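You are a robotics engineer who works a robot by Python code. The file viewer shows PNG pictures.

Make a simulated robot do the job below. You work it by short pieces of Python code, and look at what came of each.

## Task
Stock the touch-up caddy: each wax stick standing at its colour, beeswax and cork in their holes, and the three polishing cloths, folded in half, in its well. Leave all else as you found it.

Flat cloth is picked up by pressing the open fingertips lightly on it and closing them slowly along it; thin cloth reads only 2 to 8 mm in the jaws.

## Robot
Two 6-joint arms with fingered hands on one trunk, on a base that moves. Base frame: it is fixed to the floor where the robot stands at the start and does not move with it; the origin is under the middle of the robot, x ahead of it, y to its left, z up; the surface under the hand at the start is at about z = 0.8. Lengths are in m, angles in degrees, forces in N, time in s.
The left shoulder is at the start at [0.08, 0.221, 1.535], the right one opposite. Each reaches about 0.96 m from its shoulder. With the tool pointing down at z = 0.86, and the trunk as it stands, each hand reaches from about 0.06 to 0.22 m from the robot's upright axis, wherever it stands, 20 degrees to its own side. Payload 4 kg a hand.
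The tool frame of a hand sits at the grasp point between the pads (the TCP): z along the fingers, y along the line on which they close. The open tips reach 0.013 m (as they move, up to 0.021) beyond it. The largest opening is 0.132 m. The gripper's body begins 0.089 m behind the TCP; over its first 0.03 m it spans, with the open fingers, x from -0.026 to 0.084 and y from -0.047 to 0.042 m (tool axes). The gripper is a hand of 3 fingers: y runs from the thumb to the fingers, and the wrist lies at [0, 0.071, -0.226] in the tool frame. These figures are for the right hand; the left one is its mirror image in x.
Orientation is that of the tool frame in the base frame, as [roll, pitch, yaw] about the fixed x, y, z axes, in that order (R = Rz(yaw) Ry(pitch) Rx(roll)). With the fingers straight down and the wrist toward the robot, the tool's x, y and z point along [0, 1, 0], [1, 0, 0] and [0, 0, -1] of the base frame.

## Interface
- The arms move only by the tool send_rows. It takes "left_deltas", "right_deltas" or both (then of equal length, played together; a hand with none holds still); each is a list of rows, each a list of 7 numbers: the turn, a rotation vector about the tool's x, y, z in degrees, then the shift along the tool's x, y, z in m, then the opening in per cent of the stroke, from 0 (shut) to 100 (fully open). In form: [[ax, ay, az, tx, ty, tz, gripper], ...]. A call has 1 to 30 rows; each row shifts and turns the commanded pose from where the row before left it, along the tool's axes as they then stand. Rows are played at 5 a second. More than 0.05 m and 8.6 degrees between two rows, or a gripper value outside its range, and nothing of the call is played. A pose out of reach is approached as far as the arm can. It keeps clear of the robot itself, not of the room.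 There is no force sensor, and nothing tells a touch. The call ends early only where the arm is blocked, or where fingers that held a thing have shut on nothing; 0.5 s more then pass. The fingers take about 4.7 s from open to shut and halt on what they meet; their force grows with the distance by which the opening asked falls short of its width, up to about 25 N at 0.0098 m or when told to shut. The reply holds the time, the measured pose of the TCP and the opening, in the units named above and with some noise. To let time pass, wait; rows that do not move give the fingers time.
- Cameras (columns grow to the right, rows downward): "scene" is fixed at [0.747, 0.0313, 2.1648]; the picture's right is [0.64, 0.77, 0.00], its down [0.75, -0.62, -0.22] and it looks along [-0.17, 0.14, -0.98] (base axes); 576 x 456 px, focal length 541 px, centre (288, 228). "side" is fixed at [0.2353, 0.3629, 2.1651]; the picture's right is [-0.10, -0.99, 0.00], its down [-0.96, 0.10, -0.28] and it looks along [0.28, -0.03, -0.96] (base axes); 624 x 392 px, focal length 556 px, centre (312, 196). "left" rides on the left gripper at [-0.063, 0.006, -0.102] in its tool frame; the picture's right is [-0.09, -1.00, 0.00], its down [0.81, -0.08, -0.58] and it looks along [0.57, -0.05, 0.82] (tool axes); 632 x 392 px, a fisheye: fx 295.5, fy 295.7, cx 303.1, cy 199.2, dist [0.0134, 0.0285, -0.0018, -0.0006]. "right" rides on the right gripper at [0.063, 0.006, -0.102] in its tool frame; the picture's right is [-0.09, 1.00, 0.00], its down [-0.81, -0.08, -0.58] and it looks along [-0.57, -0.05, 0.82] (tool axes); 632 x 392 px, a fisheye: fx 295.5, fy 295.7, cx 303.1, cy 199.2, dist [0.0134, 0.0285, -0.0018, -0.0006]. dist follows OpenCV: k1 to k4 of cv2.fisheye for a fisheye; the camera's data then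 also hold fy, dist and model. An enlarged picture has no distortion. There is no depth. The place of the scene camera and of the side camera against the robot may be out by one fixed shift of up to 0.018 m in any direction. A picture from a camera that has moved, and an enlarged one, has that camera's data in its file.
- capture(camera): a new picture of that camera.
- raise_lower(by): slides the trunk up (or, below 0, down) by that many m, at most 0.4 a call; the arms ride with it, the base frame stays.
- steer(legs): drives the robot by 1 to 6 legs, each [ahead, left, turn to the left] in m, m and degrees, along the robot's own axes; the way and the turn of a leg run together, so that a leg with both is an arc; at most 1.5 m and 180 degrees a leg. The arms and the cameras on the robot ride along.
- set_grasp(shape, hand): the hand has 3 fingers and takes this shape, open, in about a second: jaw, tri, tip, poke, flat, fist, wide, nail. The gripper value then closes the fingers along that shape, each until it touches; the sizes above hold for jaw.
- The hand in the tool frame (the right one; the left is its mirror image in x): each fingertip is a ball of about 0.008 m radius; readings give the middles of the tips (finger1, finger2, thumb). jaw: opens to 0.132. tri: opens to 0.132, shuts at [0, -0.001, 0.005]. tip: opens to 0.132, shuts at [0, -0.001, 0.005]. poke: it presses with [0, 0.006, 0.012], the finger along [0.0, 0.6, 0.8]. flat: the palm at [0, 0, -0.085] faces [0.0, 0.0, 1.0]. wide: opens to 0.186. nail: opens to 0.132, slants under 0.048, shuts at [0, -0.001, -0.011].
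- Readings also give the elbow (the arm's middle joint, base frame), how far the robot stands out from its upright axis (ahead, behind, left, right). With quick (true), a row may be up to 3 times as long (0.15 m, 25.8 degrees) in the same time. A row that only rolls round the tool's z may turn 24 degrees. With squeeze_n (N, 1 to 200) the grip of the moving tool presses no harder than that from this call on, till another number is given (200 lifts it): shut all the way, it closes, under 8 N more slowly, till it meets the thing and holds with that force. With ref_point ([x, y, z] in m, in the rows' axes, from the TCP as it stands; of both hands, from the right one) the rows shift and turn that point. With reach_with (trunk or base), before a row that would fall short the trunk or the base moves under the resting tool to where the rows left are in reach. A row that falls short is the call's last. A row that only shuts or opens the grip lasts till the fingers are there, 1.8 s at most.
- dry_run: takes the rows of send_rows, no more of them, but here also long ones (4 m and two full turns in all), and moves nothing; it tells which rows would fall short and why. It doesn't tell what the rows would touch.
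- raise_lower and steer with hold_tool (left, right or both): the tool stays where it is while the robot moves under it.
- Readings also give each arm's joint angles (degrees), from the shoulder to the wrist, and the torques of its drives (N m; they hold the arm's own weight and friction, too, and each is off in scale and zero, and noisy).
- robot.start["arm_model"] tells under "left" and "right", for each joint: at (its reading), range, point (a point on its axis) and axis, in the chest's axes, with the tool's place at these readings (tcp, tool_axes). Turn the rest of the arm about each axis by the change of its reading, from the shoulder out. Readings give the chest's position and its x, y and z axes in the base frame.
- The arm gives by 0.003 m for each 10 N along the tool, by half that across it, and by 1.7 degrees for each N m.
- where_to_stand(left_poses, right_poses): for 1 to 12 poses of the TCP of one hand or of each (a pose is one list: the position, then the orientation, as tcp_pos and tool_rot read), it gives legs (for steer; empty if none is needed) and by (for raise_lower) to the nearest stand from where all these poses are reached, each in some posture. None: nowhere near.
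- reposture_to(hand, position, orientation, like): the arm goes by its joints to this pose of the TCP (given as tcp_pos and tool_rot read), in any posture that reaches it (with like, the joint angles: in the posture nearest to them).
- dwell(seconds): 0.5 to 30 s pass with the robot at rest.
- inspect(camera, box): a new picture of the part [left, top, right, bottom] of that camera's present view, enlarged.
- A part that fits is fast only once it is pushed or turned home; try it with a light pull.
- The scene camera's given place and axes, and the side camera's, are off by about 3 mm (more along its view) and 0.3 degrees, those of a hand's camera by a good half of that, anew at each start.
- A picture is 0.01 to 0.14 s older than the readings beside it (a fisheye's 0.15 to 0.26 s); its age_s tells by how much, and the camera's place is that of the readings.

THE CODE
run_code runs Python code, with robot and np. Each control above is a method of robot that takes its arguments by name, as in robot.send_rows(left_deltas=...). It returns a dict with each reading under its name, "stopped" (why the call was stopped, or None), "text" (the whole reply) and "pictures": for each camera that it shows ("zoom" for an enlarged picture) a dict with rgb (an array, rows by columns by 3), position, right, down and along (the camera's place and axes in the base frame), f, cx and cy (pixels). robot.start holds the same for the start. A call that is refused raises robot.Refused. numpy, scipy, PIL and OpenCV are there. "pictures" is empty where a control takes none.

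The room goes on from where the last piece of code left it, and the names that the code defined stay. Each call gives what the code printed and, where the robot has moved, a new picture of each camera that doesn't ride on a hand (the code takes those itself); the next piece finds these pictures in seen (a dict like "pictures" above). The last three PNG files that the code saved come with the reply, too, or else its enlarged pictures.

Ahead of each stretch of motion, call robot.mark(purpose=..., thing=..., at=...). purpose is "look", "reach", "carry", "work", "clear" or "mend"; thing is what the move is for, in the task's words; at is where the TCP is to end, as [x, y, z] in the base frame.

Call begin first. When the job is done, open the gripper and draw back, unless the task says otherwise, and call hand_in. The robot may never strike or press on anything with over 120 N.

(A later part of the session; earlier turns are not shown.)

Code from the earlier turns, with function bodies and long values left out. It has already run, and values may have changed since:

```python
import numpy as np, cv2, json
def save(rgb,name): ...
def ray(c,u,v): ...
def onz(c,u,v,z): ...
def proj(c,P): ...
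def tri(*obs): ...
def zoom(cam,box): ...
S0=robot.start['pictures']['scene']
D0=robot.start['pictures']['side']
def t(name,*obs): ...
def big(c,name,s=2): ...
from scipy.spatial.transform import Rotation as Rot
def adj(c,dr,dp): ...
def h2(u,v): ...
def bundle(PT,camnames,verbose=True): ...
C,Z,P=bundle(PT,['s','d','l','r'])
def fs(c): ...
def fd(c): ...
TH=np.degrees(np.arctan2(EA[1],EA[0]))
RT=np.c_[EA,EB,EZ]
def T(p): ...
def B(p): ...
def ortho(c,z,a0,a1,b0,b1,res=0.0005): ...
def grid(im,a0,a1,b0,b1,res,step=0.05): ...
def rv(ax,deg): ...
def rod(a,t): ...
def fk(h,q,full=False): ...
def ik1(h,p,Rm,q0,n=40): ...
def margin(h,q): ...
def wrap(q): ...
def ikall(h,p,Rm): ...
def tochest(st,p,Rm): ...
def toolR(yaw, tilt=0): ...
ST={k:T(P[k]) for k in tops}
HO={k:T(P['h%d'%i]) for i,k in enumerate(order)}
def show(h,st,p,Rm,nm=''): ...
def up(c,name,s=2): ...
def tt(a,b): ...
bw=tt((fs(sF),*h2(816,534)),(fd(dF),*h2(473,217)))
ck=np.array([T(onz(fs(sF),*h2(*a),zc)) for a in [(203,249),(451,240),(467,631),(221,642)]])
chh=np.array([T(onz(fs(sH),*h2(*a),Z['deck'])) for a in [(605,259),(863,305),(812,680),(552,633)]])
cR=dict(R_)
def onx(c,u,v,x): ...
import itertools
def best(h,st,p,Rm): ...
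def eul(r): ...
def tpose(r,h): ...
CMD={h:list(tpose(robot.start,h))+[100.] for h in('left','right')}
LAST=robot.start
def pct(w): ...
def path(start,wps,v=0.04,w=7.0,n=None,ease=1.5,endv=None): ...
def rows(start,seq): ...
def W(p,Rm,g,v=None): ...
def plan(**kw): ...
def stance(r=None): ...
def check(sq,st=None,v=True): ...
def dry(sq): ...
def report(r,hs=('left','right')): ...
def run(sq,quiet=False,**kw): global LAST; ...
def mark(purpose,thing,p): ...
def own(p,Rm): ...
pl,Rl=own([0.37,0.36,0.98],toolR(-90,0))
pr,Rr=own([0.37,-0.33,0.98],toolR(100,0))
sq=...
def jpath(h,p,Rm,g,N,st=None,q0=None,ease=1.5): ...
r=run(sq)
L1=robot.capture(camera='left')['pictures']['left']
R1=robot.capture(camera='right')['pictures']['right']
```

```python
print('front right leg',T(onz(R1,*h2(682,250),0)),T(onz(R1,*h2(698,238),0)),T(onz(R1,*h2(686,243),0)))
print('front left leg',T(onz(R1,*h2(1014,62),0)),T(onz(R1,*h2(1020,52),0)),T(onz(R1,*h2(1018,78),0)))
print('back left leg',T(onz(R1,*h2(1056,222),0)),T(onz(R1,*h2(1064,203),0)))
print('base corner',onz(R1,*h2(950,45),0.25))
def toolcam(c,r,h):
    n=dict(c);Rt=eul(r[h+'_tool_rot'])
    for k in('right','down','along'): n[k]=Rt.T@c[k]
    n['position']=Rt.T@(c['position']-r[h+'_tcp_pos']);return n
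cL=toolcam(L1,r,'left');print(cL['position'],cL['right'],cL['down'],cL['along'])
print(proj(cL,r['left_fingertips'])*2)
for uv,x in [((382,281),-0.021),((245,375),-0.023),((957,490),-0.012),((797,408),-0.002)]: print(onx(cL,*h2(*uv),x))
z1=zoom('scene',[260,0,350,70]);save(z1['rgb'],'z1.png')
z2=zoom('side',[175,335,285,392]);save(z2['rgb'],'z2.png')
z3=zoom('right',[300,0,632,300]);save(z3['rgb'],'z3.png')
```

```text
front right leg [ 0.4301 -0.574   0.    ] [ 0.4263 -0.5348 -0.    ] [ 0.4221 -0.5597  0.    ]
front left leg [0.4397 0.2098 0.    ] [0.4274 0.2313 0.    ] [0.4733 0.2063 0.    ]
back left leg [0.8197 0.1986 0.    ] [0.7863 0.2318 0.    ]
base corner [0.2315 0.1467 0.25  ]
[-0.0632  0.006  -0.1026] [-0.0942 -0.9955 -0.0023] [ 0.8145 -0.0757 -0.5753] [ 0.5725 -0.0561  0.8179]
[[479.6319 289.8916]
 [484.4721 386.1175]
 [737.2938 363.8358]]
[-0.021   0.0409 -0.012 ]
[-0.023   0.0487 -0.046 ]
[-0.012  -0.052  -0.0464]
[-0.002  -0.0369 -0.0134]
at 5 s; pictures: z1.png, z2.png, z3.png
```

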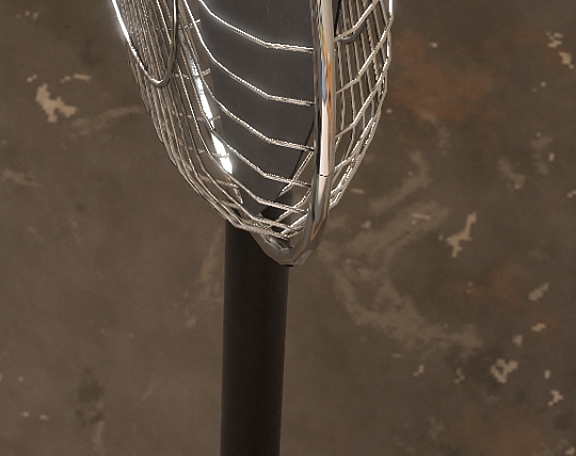

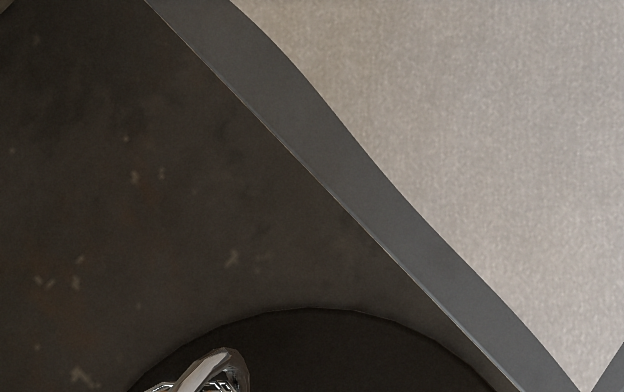

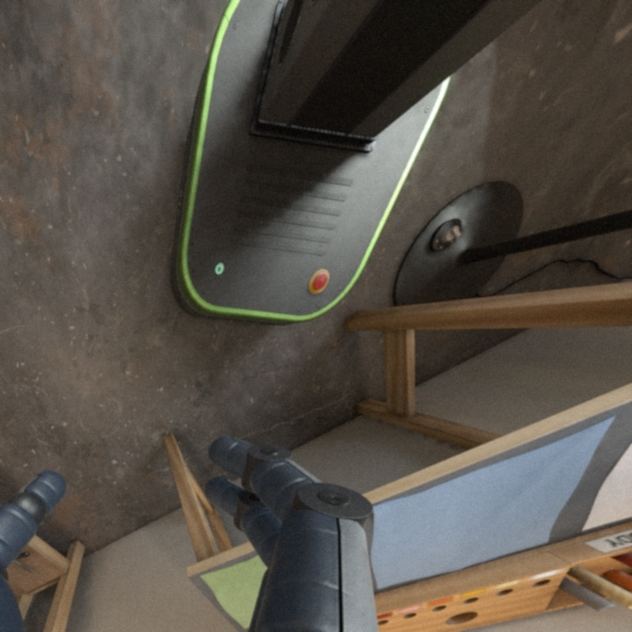

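```python
fz1,fz2=z1,z2
print('fan rim',tri((fs(z1),310,230),(fd(z2),230,352)),T(tri((fs(z1),310,230),(fd(z2),230,352))[0]))
for z in (0.85,0.9,0.95,1.0,1.05): print(z,T(onz(fs(z1),295,265,z)),T(onz(fd(z2),228,348,z)),T(onz(fs(z1),325,175,z)))
print('fan base edge',T(onz(fd(z2),310,308,0.01)),T(onz(fd(z2),130,388,0.01)),T(onz(fd(z2),490,388,0.01)))
S1=seen['scene'];D1=seen['side']
print('green led',tri((fs(S1),145,251),(fd(D1),465,362)),'red',tri((fs(S0),205,205),(fd(D0),384,371)))
zb=tri((fs(S1),145,251),(fd(D1),465,362))[0][2]
def orthoB(c,z,x0,x1,y0,y1,res):
    Yg,Xg=np.meshgrid(np.arange(y1,y0,-res),np.arange(x1,x0,-res));uv=proj(c,np.c_[Xg.ravel(),Yg.ravel(),np.full(Xg.size,z)]).astype(np.float32).reshape(*Xg.shape,2)
    return cv2.remap(np.asarray(c['rgb']).astype(np.uint8),uv[...,0],uv[...,1],cv2.INTER_CUBIC)
z3=zoom('scene',[50,100,260,310]);bx=(-0.4,0.4,-0.4,0.4)
save(grid(orthoB(fs(z3),zb,*bx,0.001),*bx,0.001),'o1.png');save(z3['rgb'],'z3.png')
```

```text
fan rim (array([0.1851, 0.5678, 0.9464]), [np.float64(0.0035574826113897316), np.float64(0.003557482611389716)]) [0.5081 0.3137 0.9464]
0.85 [0.4945 0.3556 0.85  ] [0.5212 0.3285 0.85  ] [0.4998 0.3995 0.85  ]
0.9 [0.4982 0.3249 0.9   ] [0.517  0.3212 0.9   ] [0.5033 0.3671 0.9   ]
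0.95 [0.5019 0.2942 0.95  ] [0.5128 0.3139 0.95  ] [0.5068 0.3347 0.95  ]
1.0 [0.5056 0.2634 1.    ] [0.5086 0.3066 1.    ] [0.5103 0.3024 1.    ]
1.05 [0.5093 0.2327 1.05  ] [0.5044 0.2993 1.05  ] [0.5138 0.27   1.05  ]
fan base edge [0.5712 0.3971 0.01  ] [0.6196 0.5117 0.01  ] [0.4518 0.3507 0.01  ]
green led (array([ 0.1519, -0.1361,  0.2634]), [np.float64(0.0011848046919235684), np.float64(0.001184804691923603)]) red (array([0.1513, 0.1321, 0.2563]), [np.float64(0.0007609361703374641), np.float64(0.0007609361703374072)])
at 5 s; pictures: o1.png, z3.png
```

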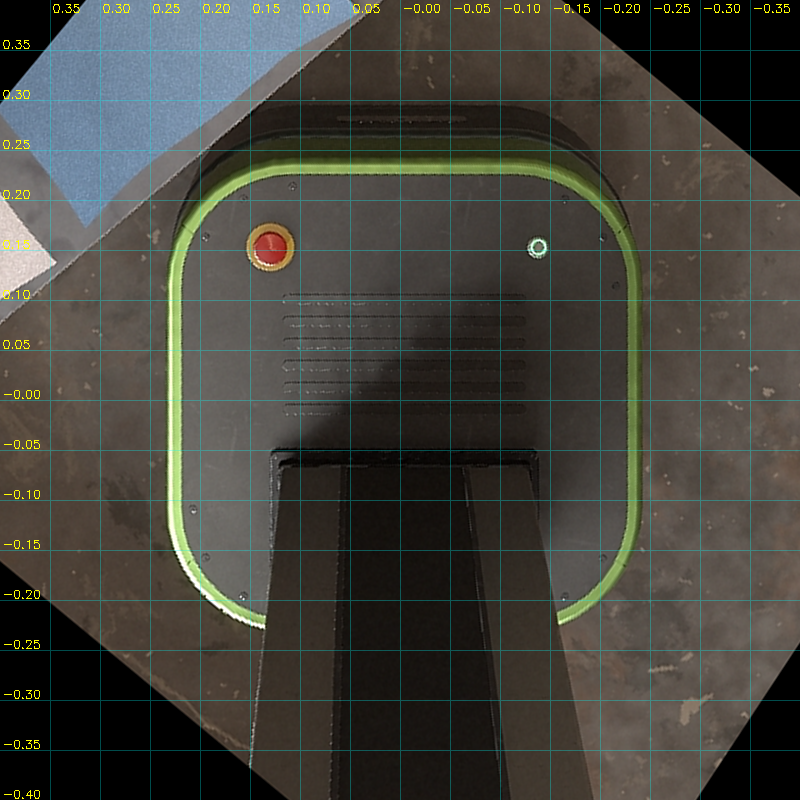

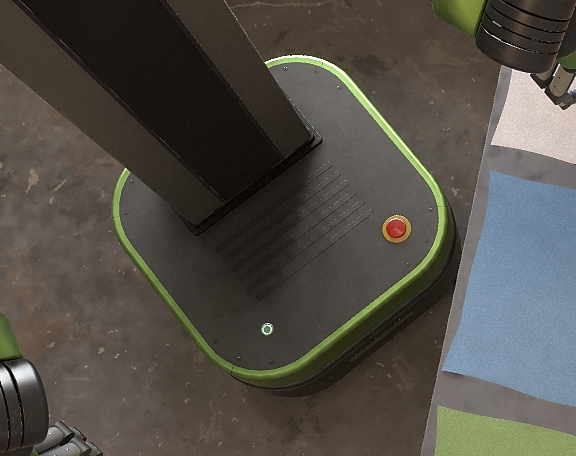

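```python
cR1=toolcam(R1,r,'right')
def draw_sph(im,c,p,rad,col=(255,0,0),s=2):
    d=np.array(p)-c['position'];n=np.linalg.norm(d);d/=n;u=np.cross(d,[0.3,0.5,0.1]);u/=np.linalg.norm(u);v=np.cross(d,u)
    t_=np.linspace(0,2*np.pi,40);rr=rad/np.sqrt(1-(rad/n)**2)
    uv=(proj(c,np.array(p)+rr*(np.outer(np.cos(t_),u)+np.outer(np.sin(t_),v)))+0.25)*s
    cv2.polylines(im,[np.round(uv*8).astype(np.int32)],True,col,1,cv2.LINE_AA,3)
def upim(c,s=2): return cv2.resize(np.asarray(c['rgb']).astype(np.uint8),None,fx=s,fy=s,interpolation=cv2.INTER_CUBIC)
for nm,c,sg,pts in [('L37',cL,-1,[((492,281),.012),((487,378),-.012),((392,318),.012),((400,418),-.012),((262,425),.012),((733,355),0),((797,408),0),((925,520),0)]),
                 ('R75',cR1,1,[((818,283),.012),((812,378),-.012),((905,335),.012),((885,432),-.012),((1008,450),.012),((402,368),0),((355,420),0),((250,548),0)]),
                 ('R132',cR,1,[((937,280),.012),((917,368),-.012),((975,335),.012),((1000,450),.012),((293,378),0),((280,425),0),((255,540),0)])]:
    print(nm,[np.round(onx(c,*h2(*uv),sg*x)[1:]*1000,1).tolist() for uv,x in pts])
im=upim(L1)
for p,rad in [([-.012,.026,.005],.008),([.012,.026,.005],.008),([0,-.028,.004],.008),([-.012,.042,-.012],.009),([.012,.042,-.012],.009),([-.012,.054,-.041],.011),([0,-.038,-.012],.009),([0,-.055,-.04],.011)]: draw_sph(im,cL,p,rad)
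save(im,'l.png')
```

```text
L37 [[25.0, 10.2], [26.2, 9.5], [40.8, -8.7], [42.0, -7.8], [50.9, -42.6], [-28.3, 8.3], [-38.3, -10.5], [-54.5, -41.0]]
R75 [[43.7, 5.0], [45.0, 5.9], [53.1, -17.8], [54.7, -15.2], [55.4, -49.7], [-46.0, 4.6], [-50.8, -13.9], [-59.1, -47.7]]
R132 [[73.3, 4.7], [74.1, 7.1], [69.1, -19.0], [56.0, -49.6], [-73.8, 5.4], [-67.8, -13.5], [-57.3, -45.9]]
at 5 s; pictures: l.png
```

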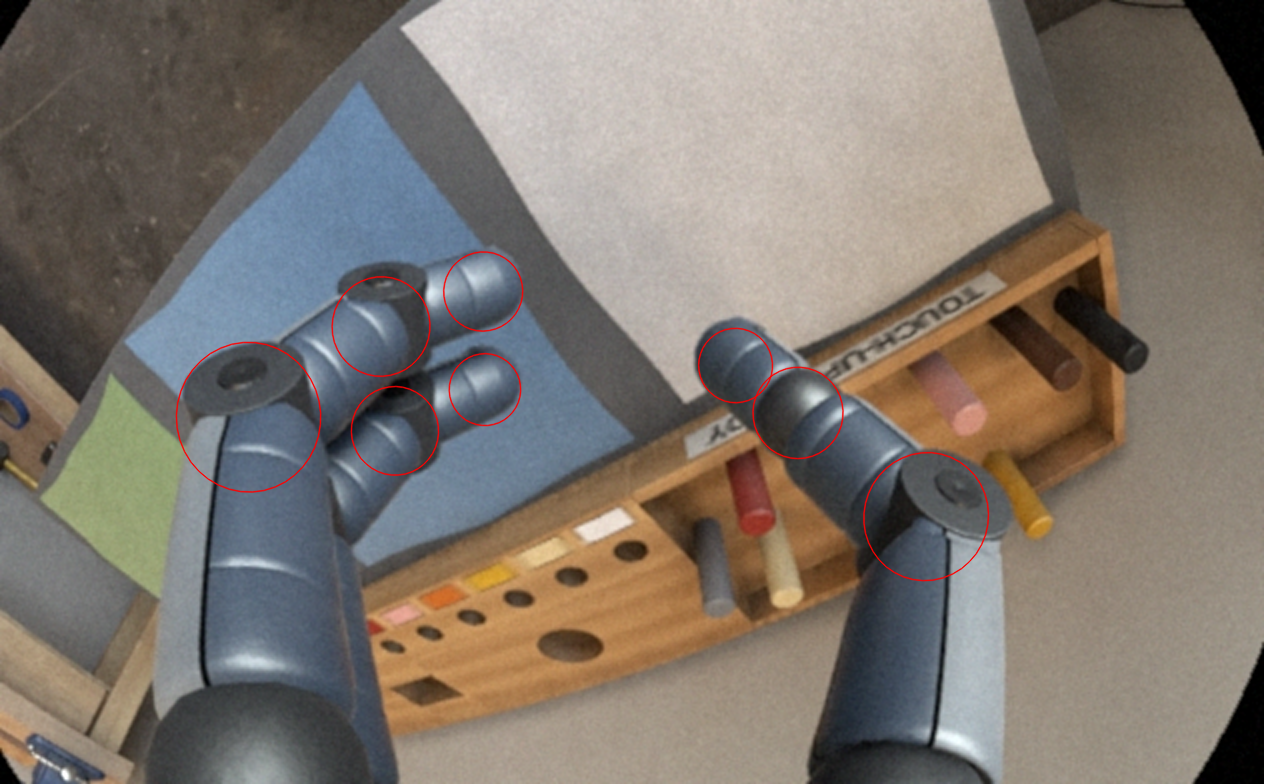

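```python
def handpts(w,h='left'):
    sg=-1 if h=='left' else 1
    I=lambda v:np.interp(w,[0,0.037,0.075,0.132],v)
    ft=(w/2+0.008,0.005);fd_=(I([.029,.042,.054,.069]),I([-.006,-.012,-.017,-.019]));fp=(I([.046,.052,.055,.056]),I([-.037,-.044,-.049,-.05]));fm=(0.03,-0.097)
    tt_=(-w/2-0.009,0.004);tp=(-I([.047,.055,.059,.057]),I([-.032,-.040,-.046,-.046]));tm=(-0.034,-0.097)
    out=[]
    def seg(x,a,b,r0,r1,n=7):
        for u in np.linspace(0,1,n): out.append([x,a[0]+(b[0]-a[0])*u,a[1]+(b[1]-a[1])*u,r0+(r1-r0)*u])
    for x in(-.012,.012): seg(x,ft,fd_,.008,.009);seg(x,fd_,fp,.009,.0115);seg(x,fp,fm,.0115,.012,4)
    seg(0,tt_,tp,.008,.0115,12);seg(0,tp,tm,.0115,.013,4)
    out+=[[0,0,-.125,.042],[0,0.01,-.15,.046],[0,0.03,-.18,.04],[0,0.071,-.226,.064],[sg*0.068,0.006,-0.108,.02]]
    return np.array(out)
def cyl_d(p,c,rad,top):
    dr=np.hypot(p[:,0]-c[0],p[:,1]-c[1])-rad;dz=p[:,2]-top
    return np.where((dr>0)&(dz>0),np.hypot(dr,dz),np.maximum(dr,dz))
def clear(p,Rm,w,others,h='left'):
    hp=handpts(w,h);q=hp[:,:3]@Rm.T+p
    ds=min([(cyl_d(q,c,0.010,0.8805)-hp[:,3]).min() for c in others]+[0.099])
    return ds,(0.854-q[:,0]-hp[:,3]).min()
def graspp(c,Rm,depth): # TCP so that the held stick's axis point 'depth' under the top lies between the tips
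    return np.array([c[0],c[1],0.8805-depth])-Rm@[0,0.0018,0.0045]
for nm,oth in [('orange',['white','yellow','cream']),('white',['orange','yellow']),('white',['yellow']),('yellow',['white']),('grey',['cream','red']),('black',['brown']),('brown',['pink'])]:
    print(nm,oth)
    for tilt in ((12,18,24) if ST[nm][0]>0.8 else (0,)):
        print('  tilt',tilt,[(yaw,*np.round(np.array(clear(graspp(ST[nm],toolR(yaw,tilt),0.010),toolR(yaw,tilt),0.024,[ST[o] for o in oth]))*1000).astype(int).tolist()) for yaw in (-50,-70,-90,-105,-120,-130,-140,-150)])
print('hole',[(yaw,round(clear(graspp(HO['pink'],toolR(yaw),0.010),toolR(yaw),0.026,[HO['red']])[0]*1000),round(clear(graspp(HO['pink'],toolR(yaw),0.010),toolR(yaw),0.026,[HO['orange']])[0]*1000)) for yaw in (-90,-105,-120,-130,-140,-150,-160)])
for a,b,hd,z in itertools.product((0.13,),(-0.30,-0.36),(0,-12),(1.35,1.40,1.45)):
    st=(a,b,hd,z)
    ms=[best('left',st,[*ST['black'][:2],0.875],toolR(-70))[0],best('left',st,[*ST['yellow'][:2],0.875],toolR(-90,12))[0],best('left',st,[*ST['orange'][:2],0.875],toolR(-130,18))[0],best('left',st,[*HO['black'][:2],0.875],toolR(-145))[0],best('left',st,[*HO['pink'][:2],0.92],toolR(-145))[0],best('left',st,[*HO['white'][:2],0.92],toolR(-145))[0],
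    best('right',st,[0.785,-0.545,0.85],toolR(130))[0],best('right',st,[0.784,-0.187,0.85],toolR(150))[0],best('right',st,[0.70,-0.545,0.85],toolR(102))[0],best('right',st,[0.786,-0.35,0.85],toolR(90))[0]]
    print(st,np.round(ms))
```

```text
orange ['white', 'yellow', 'cream']
  tilt 12 [(-50, 15, -20), (-70, 4, 1), (-90, -3, 20), (-105, -2, 23), (-120, 3, 11), (-130, 8, 3), (-140, 13, -4), (-150, 15, -9)]
  tilt 18 [(-50, 15, 4), (-70, 5, 13), (-90, -3, 20), (-105, -2, 25), (-120, 3, 15), (-130, 8, 8), (-140, 12, 2), (-150, 13, -3)]
  tilt 24 [(-50, 15, 7), (-70, 5, 15), (-90, -3, 21), (-105, -2, 25), (-120, 3, 21), (-130, 8, 14), (-140, 9, 7), (-150, 10, 3)]
white ['orange', 'yellow']
  tilt 12 [(-50, 0, -23), (-70, -7, -3), (-90, -4, 16), (-105, -6, 20), (-120, -6, 7), (-130, -2, -1), (-140, 3, -7), (-150, 8, -12)]
  tilt 18 [(-50, 0, 1), (-70, -7, 9), (-90, -3, 17), (-105, -6, 21), (-120, -7, 12), (-130, -2, 5), (-140, 4, -2), (-150, 8, -7)]
  tilt 24 [(-50, -1, 4), (-70, -8, 12), (-90, -2, 17), (-105, -6, 22), (-120, -6, 17), (-130, -1, 10), (-140, 4, 4), (-150, 8, -1)]
white ['yellow']
  tilt 12 [(-50, 22, -23), (-70, 11, -3), (-90, 5, 16), (-105, 7, 20), (-120, 13, 7), (-130, 18, -1), (-140, 24, -7), (-150, 29, -12)]
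  tilt 18 [(-50, 23, 1), (-70, 11, 9), (-90, 5, 17), (-105, 7, 21), (-120, 13, 12), (-130, 18, 5), (-140, 23, -2), (-150, 29, -7)]
  tilt 24 [(-50, 23, 4), (-70, 12, 12), (-90, 6, 17), (-105, 7, 22), (-120, 13, 17), (-130, 18, 10), (-140, 23, 4), (-150, 29, -1)]
yellow ['white']
  tilt 12 [(-50, 8, -26), (-70, 2, -5), (-90, 6, 14), (-105, 2, 18), (-120, 4, 5), (-130, 8, -3), (-140, 14, -9), (-150, 19, -15)]
  tilt 18 [(-50, 8, -1), (-70, 2, 7), (-90, 7, 14), (-105, 2, 19), (-120, 4, 10), (-130, 8, 2), (-140, 14, -4), (-150, 19, -9)]
  tilt 24 [(-50, 8, 2), (-70, 2, 9), (-90, 7, 15), (-105, 2, 20), (-120, 4, 15), (-130, 9, 8), (-140, 14, 2), (-150, 19, -3)]
grey ['cream', 'red']
  tilt 0 [(-50, 19, -1), (-70, 11, 20), (-90, 0, 44), (-105, -6, 62), (-120, -7, 65), (-130, -5, 62), (-140, 0, 55), (-150, 5, 50)]
black ['brown']
  tilt 0 [(-50, 12, 27), (-70, 1, 48), (-90, -5, 72), (-105, -3, 89), (-120, -4, 93), (-130, -5, 89), (-140, -4, 83), (-150, 0, 77)]
brown ['pink']
  tilt 0 [(-50, 13, 45), (-70, 4, 65), (-90, 5, 89), (-105, 5, 107), (-120, 3, 110), (-130, 6, 107), (-140, 11, 100), (-150, 17, 95)]
hole [(-90, -1, -3), (-105, -6, -1), (-120, -5, 6), (-130, 0, 12), (-140, 5, 17), (-150, 11, 23), (-160, 14, 27)]
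(0.13, -0.3, 0, 1.35) [19. 35. 41. 26. 20. 26. 35. 25. 15.  9.]
(0.13, -0.3, 0, 1.4) [25. 38. 46. 29. 26. 29. 42.  9. 21. 15.]
(0.13, -0.3, 0, 1.45) [ 28.  26.  51.  15.  32.  33.  43. -99.  27. -99.]
(0.13, -0.3, -12, 1.35) [ 18.  34.  37.  20.  17.  23.  39. -99.  17. -99.]
(0.13, -0.3, -12, 1.4) [ 24.  40.  40.  26.  23.  26.  37. -99.  23. -99.]
(0.13, -0.3, -12, 1.45) [ 31.  40.  45.  33.  30.  30.  25. -99.  30. -99.]
(0.13, -0.36, 0, 1.35) [ 25.  39.  35.  24.  21.  20.  33. -99.  11.  12.]
(0.13, -0.36, 0, 1.4) [ 28.  30.  39.  30.  28.  22.  39. -99.  17. -99.]
(0.13, -0.36, 0, 1.45) [ 13.  16.  44.  34.  34.  25.  41. -99.  23. -99.]
(0.13, -0.36, -12, 1.35) [ 24.  39.  30.  20.  19.  16.  37. -99.  14. -99.]
(0.13, -0.36, -12, 1.4) [ 31.  42.  33.  26.  26.  19.  34. -99.  20. -99.]
(0.13, -0.36, -12, 1.45) [ 28.  32.  37.  32.  32.  22.  21. -99.  27. -99.]
at 5 s; pictures: none, as the robot has not moved
```

```python
for h,(p,Rm) in dict(left=([0.50,0.06,0.98],toolR(-90)),right=([0.50,-0.63,0.98],toolR(100))).items(): show(h,(0.13,-0.30,0,1.385),p,Rm)
def leg(st1):
    st=stance();d=rv([0,0,1],-st[2])@[st1[0]-st[0],st1[1]-st[1],0];th=np.radians(st1[2]-st[2])
    v=rv([0,0,1],-np.degrees(th)/2)@d/np.sinc(th/2/np.pi);return [float(v[0]),float(v[1]),float(np.degrees(th))]
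def resync(r,snap=True):
    for h in CMD:
        p,Rm=tpose(r,h);CMD[h][0]=p;CMD[h][1]=Rm
lg=leg((0.13,-0.30,0));print(lg)
mark('reach','black wax stick',[0.50,0.06,0.98])
r=robot.steer(legs=[lg]);LAST=r;print(r['text']);print(stance());resync(r);print(CMD)
```

```text
left [([13, -3, 134, -43, -113, -127], 2), ([13, -3, 134, 137, 113, 53], 2)]
 right [([8, -6, 137, -41, -111, -130], 4), ([8, -6, 137, 139, 111, 50], 4)]
[0.23298760738613686, -0.24026146490890385, 40.2572727009344]
time_s: 8.0
left_tcp_pos: [0.3507, 0.3682, 0.9806]
left_tool_rot: [-179.9, 0.2, 39.8]
left_gripper_width: 0.0374
left_shape: jaw
left_fingertips: [[-0.0122, 0.0265, 0.0048], [0.0118, 0.026, 0.0057], [0.0, -0.0287, 0.0044]]
left_joint angles: [13.2, -12.7, 0.0, 116.6, -38.9, -92.5, -108.9]
left_joint torques: [0.27, 4.24, 0.25, 7.49, -0.5, 0.02, -0.06]
left_elbow: [0.189, 0.041, 1.161]
right_tcp_pos: [0.7931, -0.1619, 0.9811]
right_tool_rot: [-179.8, -0.2, -130.1]
right_gripper_width: 0.0748
right_shape: jaw
right_fingertips: [[0.0115, 0.0456, 0.005], [-0.0117, 0.0458, 0.0048], [-0.0006, -0.046, 0.0037]]
right_joint angles: [8.2, -15.3, 0.0, 118.9, -37.9, -89.1, -112.8]
right_joint torques: [-0.07, 4.41, 1.26, 8.02, -0.61, 0.06, -0.12]
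right_elbow: [0.446, -0.295, 1.164]
trunk travel left (down, up): [-0.788, 0.052]
robot x, y, heading: [0.2971, -0.1451, 39.8]
stands out: [0.42, 0.29, 0.43, 0.41]
chest position: [0.299, -0.1425, 1.5353]
chest axes: [[0.7686, 0.6397, -0.002], [-0.6397, 0.7686, 0.0006], [0.002, 0.0008, 1.0]]
(np.float64(0.13296535268924986), np.float64(-0.30272534579090565), np.float64(-0.45727270093440353), 1.5353)
{'left': [array([0.5056, 0.0544, 0.9806]), array([[ 1.    , -0.008 , -0.0035],
       [-0.008 , -1.    ,  0.0018],
       [-0.0035, -0.0017, -1.    ]]), 27.27272727272727], 'right': [array([ 0.5006, -0.6361,  0.9811]), array([[-0.9859, -0.1675, -0.0029],
       [-0.1675,  0.9859, -0.004 ],
       [ 0.0035, -0.0035, -1.    ]]), 56.81818181818181]}
at 8 s; pictures: scene, side
```

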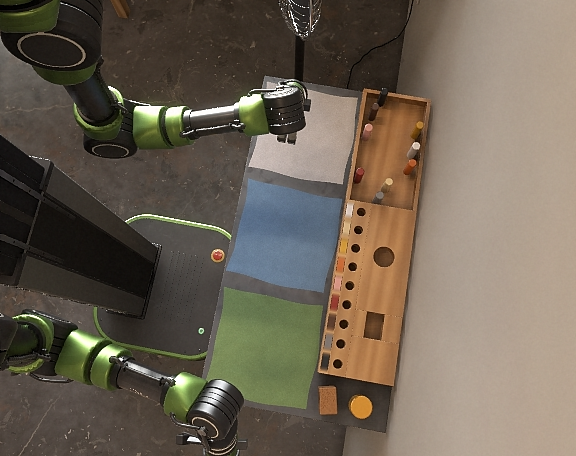

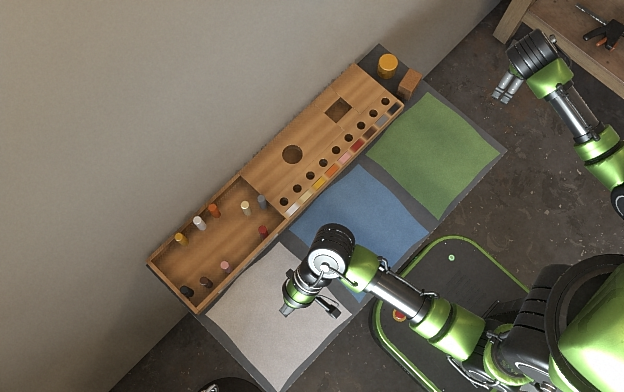

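```python
VIEWS=[]
def snap(h):
    c=robot.capture(camera=h)['pictures'][h];c=dict(c);c['Rt']=eul(LAST[h+'_tool_rot']);c['tcp']=np.array(LAST[h+'_tcp_pos']);c['hand']=h;VIEWS.append(c);return c
L2=snap('left')
r=robot.raise_lower(by=-0.135,hold_tool='both');LAST=r;report(r);print(r['text'])
L3=snap('left');R3=snap('right');big(L3,'l.png');big(R3,'r.png')
```

```text
left [0.5048 0.0547 0.9808] err mm [-0.7  0.4  0.2] deg [-0.1 -0.1  0. ] w 0.0374 q [13.1, -5.2, 0.0, 133.6, -42.3, -111.3, -125.1]
right [ 0.4999 -0.6349  0.9826] err mm [-0.7  1.1  1.5] deg [ 0.02 -0.1  -0.  ] w 0.0748 q [8.2, -7.5, 0.0, 136.3, -40.3, -108.7, -128.6]
t 10.6 stopped None stance [ 0.133  -0.3027 -0.4573  1.4007]
time_s: 10.6
left_tcp_pos: [0.3499, 0.368, 0.9808]
left_tool_rot: [-180.0, 0.1, 39.8]
left_gripper_width: 0.0374
left_shape: jaw
left_fingertips: [[-0.0122, 0.0265, 0.0048], [0.0118, 0.026, 0.0057], [0.0, -0.0287, 0.0044]]
left_joint angles: [13.1, -5.2, 0.0, 133.6, -42.3, -111.3, -125.1]
left_joint torques: [0.13, 6.75, 0.36, 6.74, -0.41, 0.16, -0.06]
left_elbow: [0.219, 0.08, 1.024]
right_tcp_pos: [0.7918, -0.1615, 0.9826]
right_tool_rot: [-179.8, -0.1, -130.1]
right_gripper_width: 0.0748
right_shape: jaw
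right_fingertips: [[0.0115, 0.0456, 0.005], [-0.0117, 0.0458, 0.0048], [-0.0006, -0.046, 0.0037]]
right_joint angles: [8.2, -7.5, 0.0, 136.3, -40.3, -108.7, -128.6]
right_joint torques: [-0.02, 5.97, 0.8, 6.73, -0.49, 0.11, -0.12]
right_elbow: [0.489, -0.268, 1.024]
trunk travel left (down, up): [-0.653, 0.187]
robot x, y, heading: [0.2971, -0.1451, 39.8]
stands out: [0.42, 0.29, 0.43, 0.41]
chest position: [0.2973, -0.1425, 1.4007]
chest axes: [[0.7686, 0.6398, -0.0014], [-0.6398, 0.7686, -0.0001], [0.001, 0.0009, 1.0]]
at 11 s; pictures: scene, side, l.png, r.png
```

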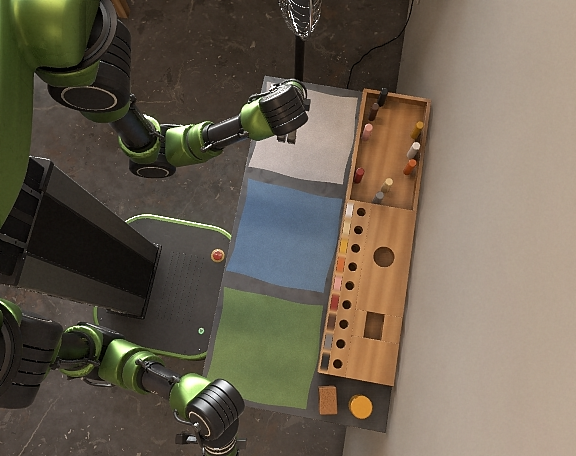

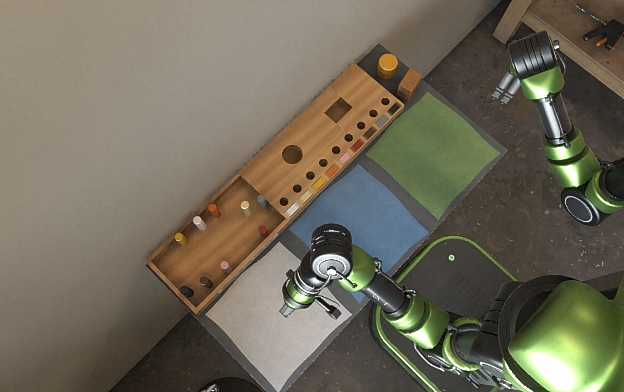

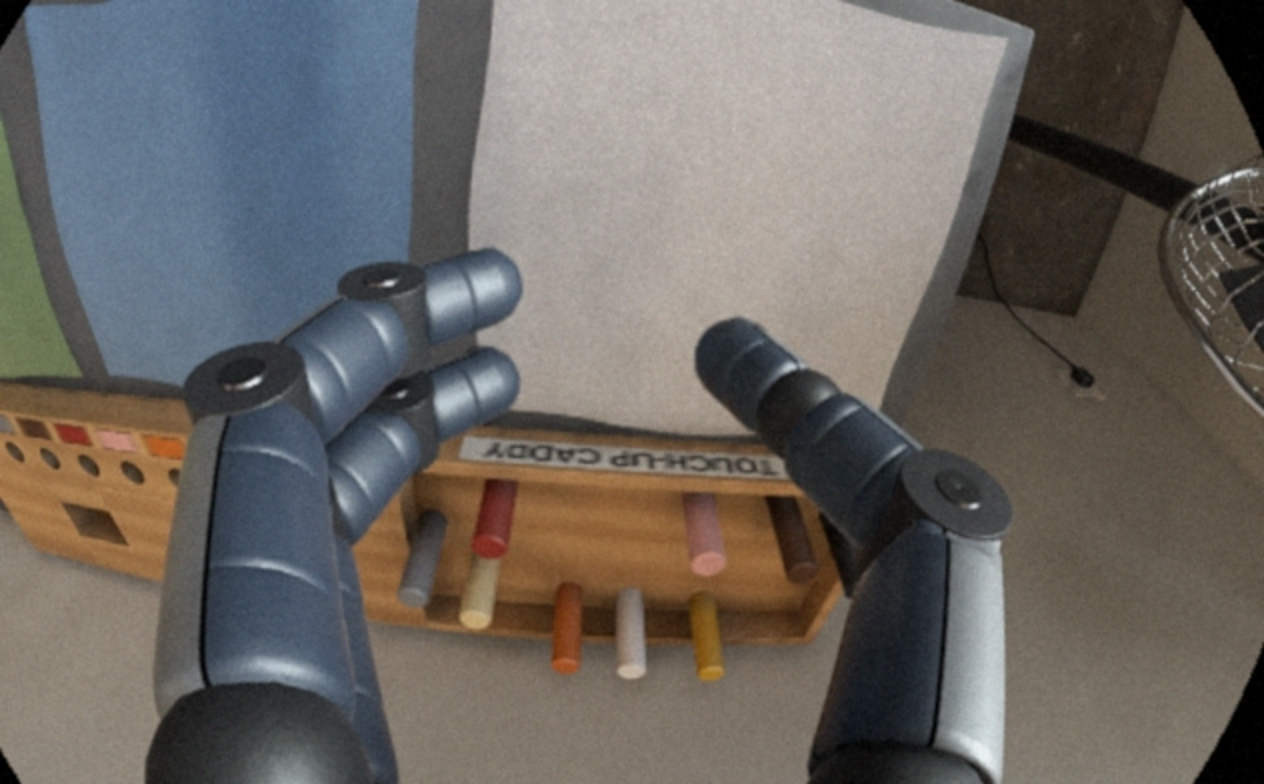

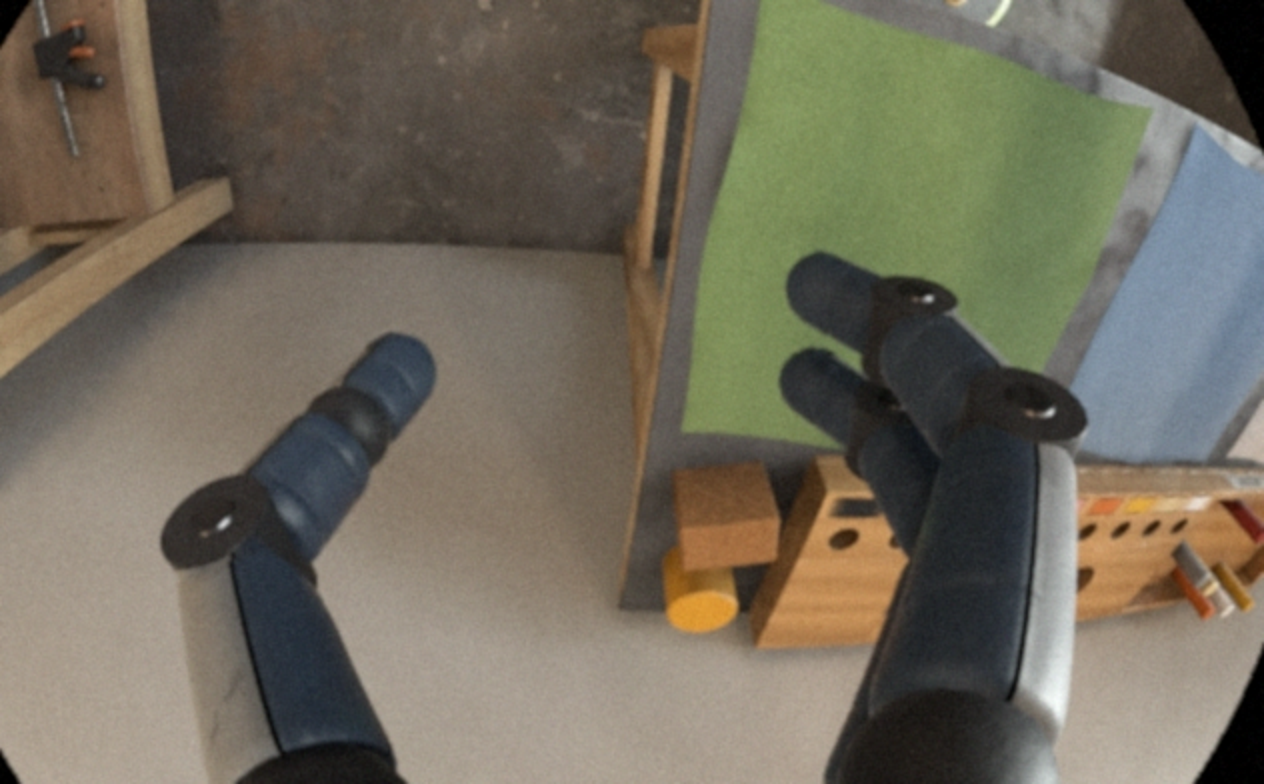

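```python
def circ(c,r,n=48,Rm=np.eye(3)):
    t_=np.linspace(0,2*np.pi,n);return np.array(c)+r*(np.c_[np.cos(t_),np.sin(t_),0*t_]@Rm.T)
def poly(im,c,pts,col,s,off=(0,0),closed=False):
    uv=(proj(c,B(pts))-off+0.5)*s-0.5
    if np.all(np.abs(uv)<2e4): cv2.polylines(im,[np.round(uv*8).astype(np.int32)],closed,col,1,cv2.LINE_AA,3)
def overlay(c,box=None,s=2,extra=()):
    box=box or (0,0,c['rgb'].shape[1],c['rgb'].shape[0])
    im=cv2.resize(np.asarray(c['rgb']).astype(np.uint8)[box[1]:box[3],box[0]:box[2]],None,fx=s,fy=s,interpolation=cv2.INTER_CUBIC)
    for k in ST: poly(im,c,circ(ST[k],0.0088),(0,255,0),s,box[:2])
    for k in HO: poly(im,c,circ(HO[k],0.0112),(0,255,255),s,box[:2])
    poly(im,c,circ(T(P['bh']),0.026),(0,255,255),s,box[:2]);poly(im,c,chh,(0,255,255),s,box[:2],True);poly(im,c,ck,(0,255,255),s,box[:2],True);poly(im,c,circ(bw,0.023),(0,255,255),s,box[:2])
    for e_ in extra: poly(im,c,e_,(255,0,255),s,box[:2])
    return im
save(overlay(L1,(180,90,590,380),3),'a.png');save(overlay(L3,(0,180,440,360),3),'b.png');save(overlay(R3,(300,200,632,340),4),'c.png')
```

```text
at 11 s; pictures: a.png, b.png, c.png
```

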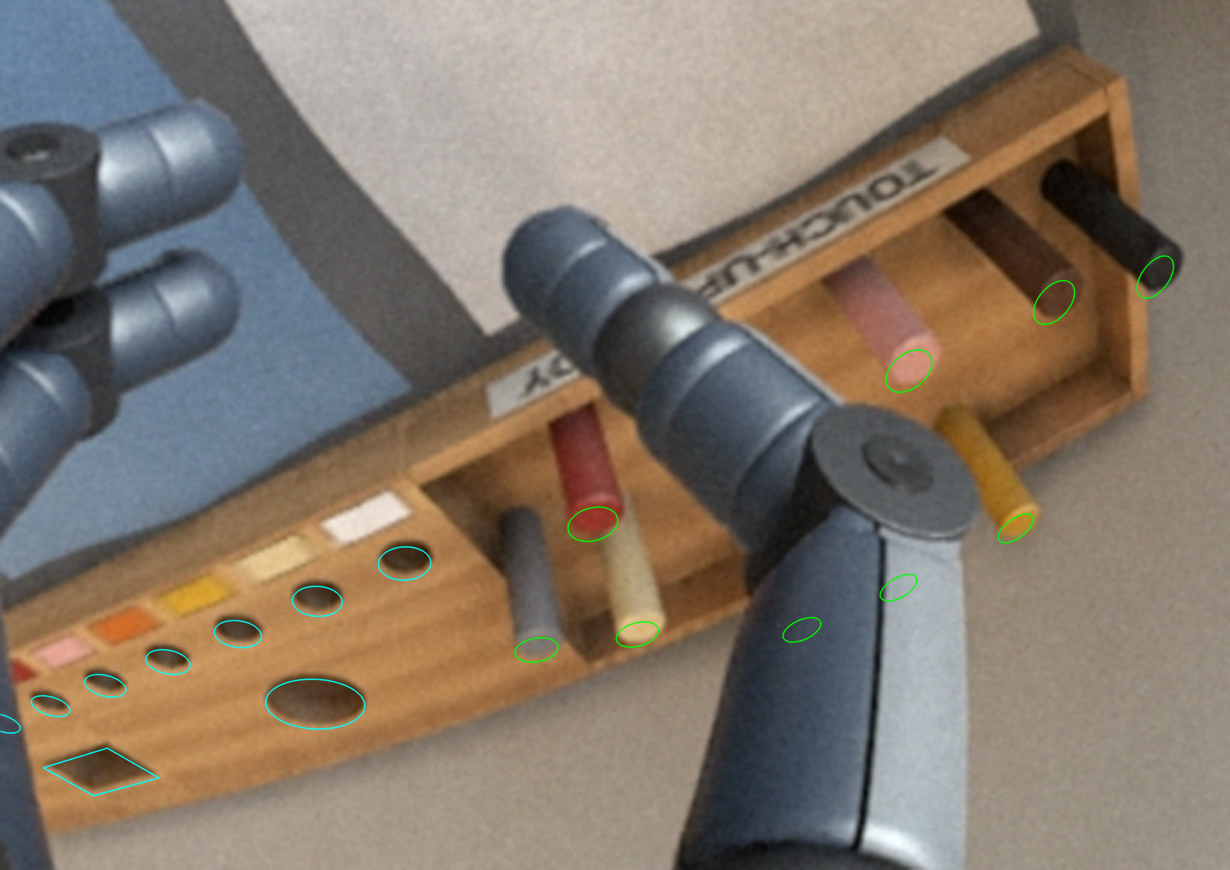

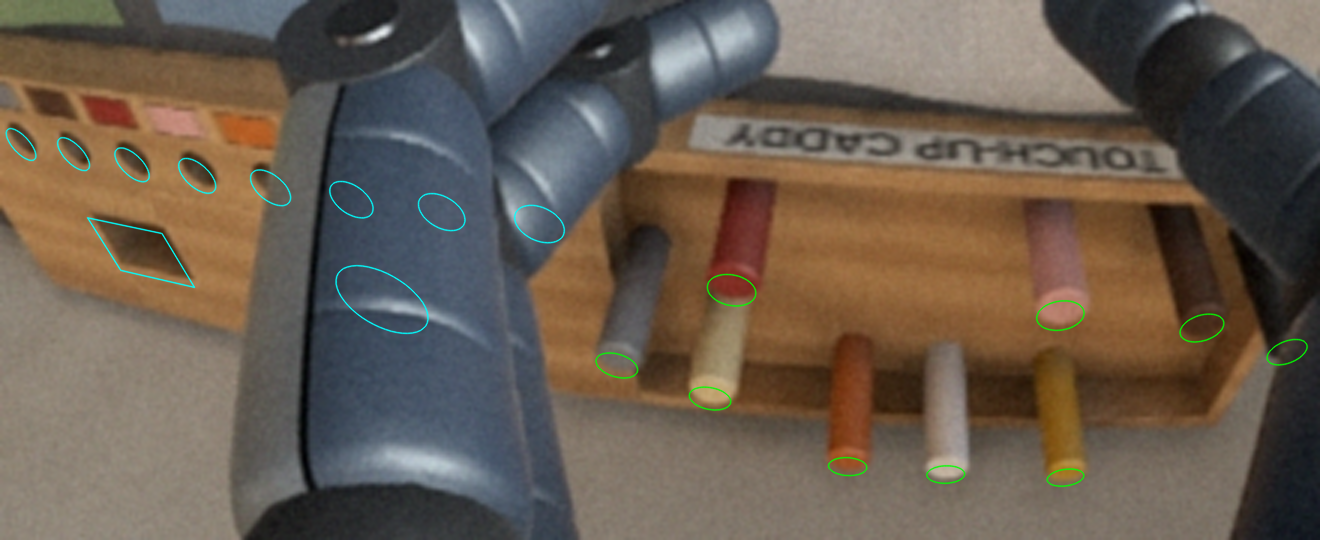

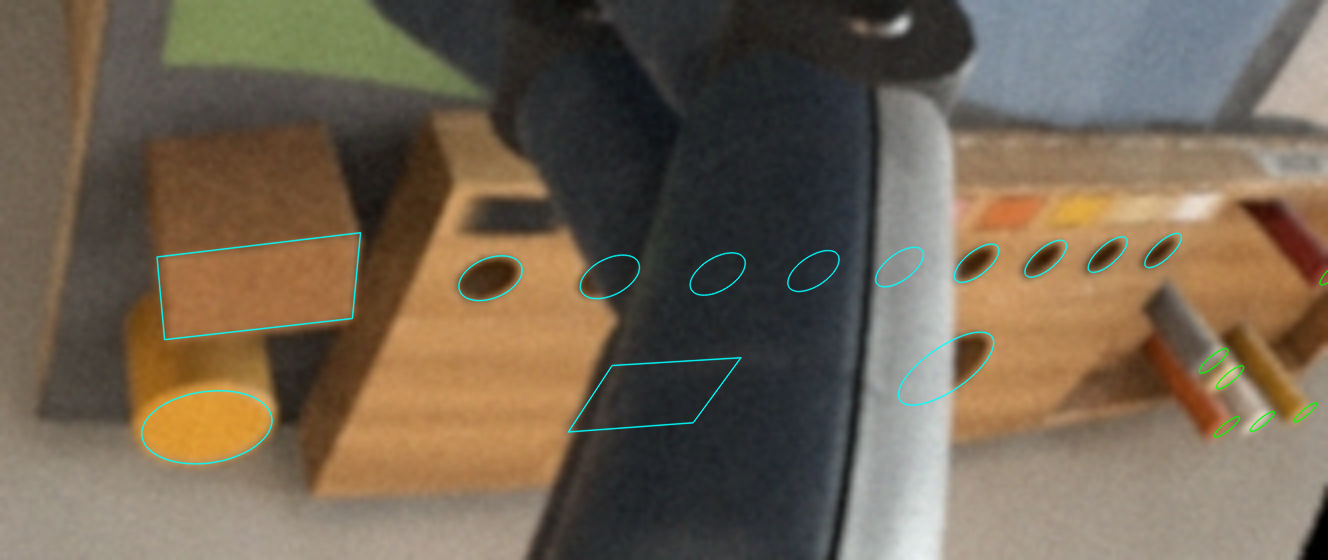

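```python
CMD['left'][0]=(CMD['left'][0]+tpose(LAST,'left')[0])/2;CMD['left'][1]=toolR(-90.46)
CMD['right'][0]=(CMD['right'][0]+tpose(LAST,'right')[0])/2;CMD['right'][1]=toolR(99.54)
G_OPEN=pct(0.025)
Rg=toolR(-50);pg=graspp(ST['black'],Rg,0.011)
sq=plan(left=[W([0.66,0.18,0.945],toolR(-60),G_OPEN),W(pg+[0,0,0.03],Rg,G_OPEN,0.025)]);check(sq)
mark('reach','black wax stick',pg)
r=run(sq)
def zbox(c,pts,m=25):
    uv=proj(c,B(np.array(pts)));lo=uv.min(0)-m;hi=uv.max(0)+m
    return [int(max(lo[0],0)),int(max(lo[1],0)),int(min(hi[0],631)),int(min(hi[1],391))]
def hzoom(h,c,pts,m=25):
    z=dict(zoom(h,zbox(c,pts,m)));z['Rt']=c['Rt'];z['tcp']=c['tcp'];z['hand']=h;return z
c=snap('left');save(overlay(c),'a.png')
z=hzoom('left',c,[ST['black'],ST['black']-[0,0,0.075]],45);print({k:v for k,v in z.items() if k!='rgb'});save(overlay(z,s=2),'b.png')
```

```text
left 11 margins [4, 3, 2, 2, 3, 3, 5, 6, 8, 10, 11] end [  26.   39.   56.  -40. -104.  -82.]
left [0.7174 0.2325 0.904 ] err mm [0.  0.8 0. ] deg [ 0.24  0.33 -0.06] w 0.0238 q [25.7, 37.9, 0.0, 59.0, -40.3, -104.7, -83.2]
t 14.1 stopped None stance [ 0.133  -0.3027 -0.4573  1.4007]
{'position': array([0.3924, 0.5781, 1.0067]), 'right': array([-0.997 ,  0.0775,  0.0063]), 'down': array([0.0671, 0.8153, 0.5752]), 'along': array([ 0.0394,  0.5739, -0.818 ]), 'f': 1255.2, 'cx': 344.1, 'cy': 636.9, 'age_s': 0.252, 'Rt': array([[ 0.1702,  0.9854, -0.0072],
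       [ 0.9854, -0.1702, -0.0005],
       [-0.0017, -0.007 , -1.    ]]), 'tcp': array([0.3972, 0.641 , 0.904 ]), 'hand': 'left'}
at 14 s; pictures: scene, side, a.png, b.png
```

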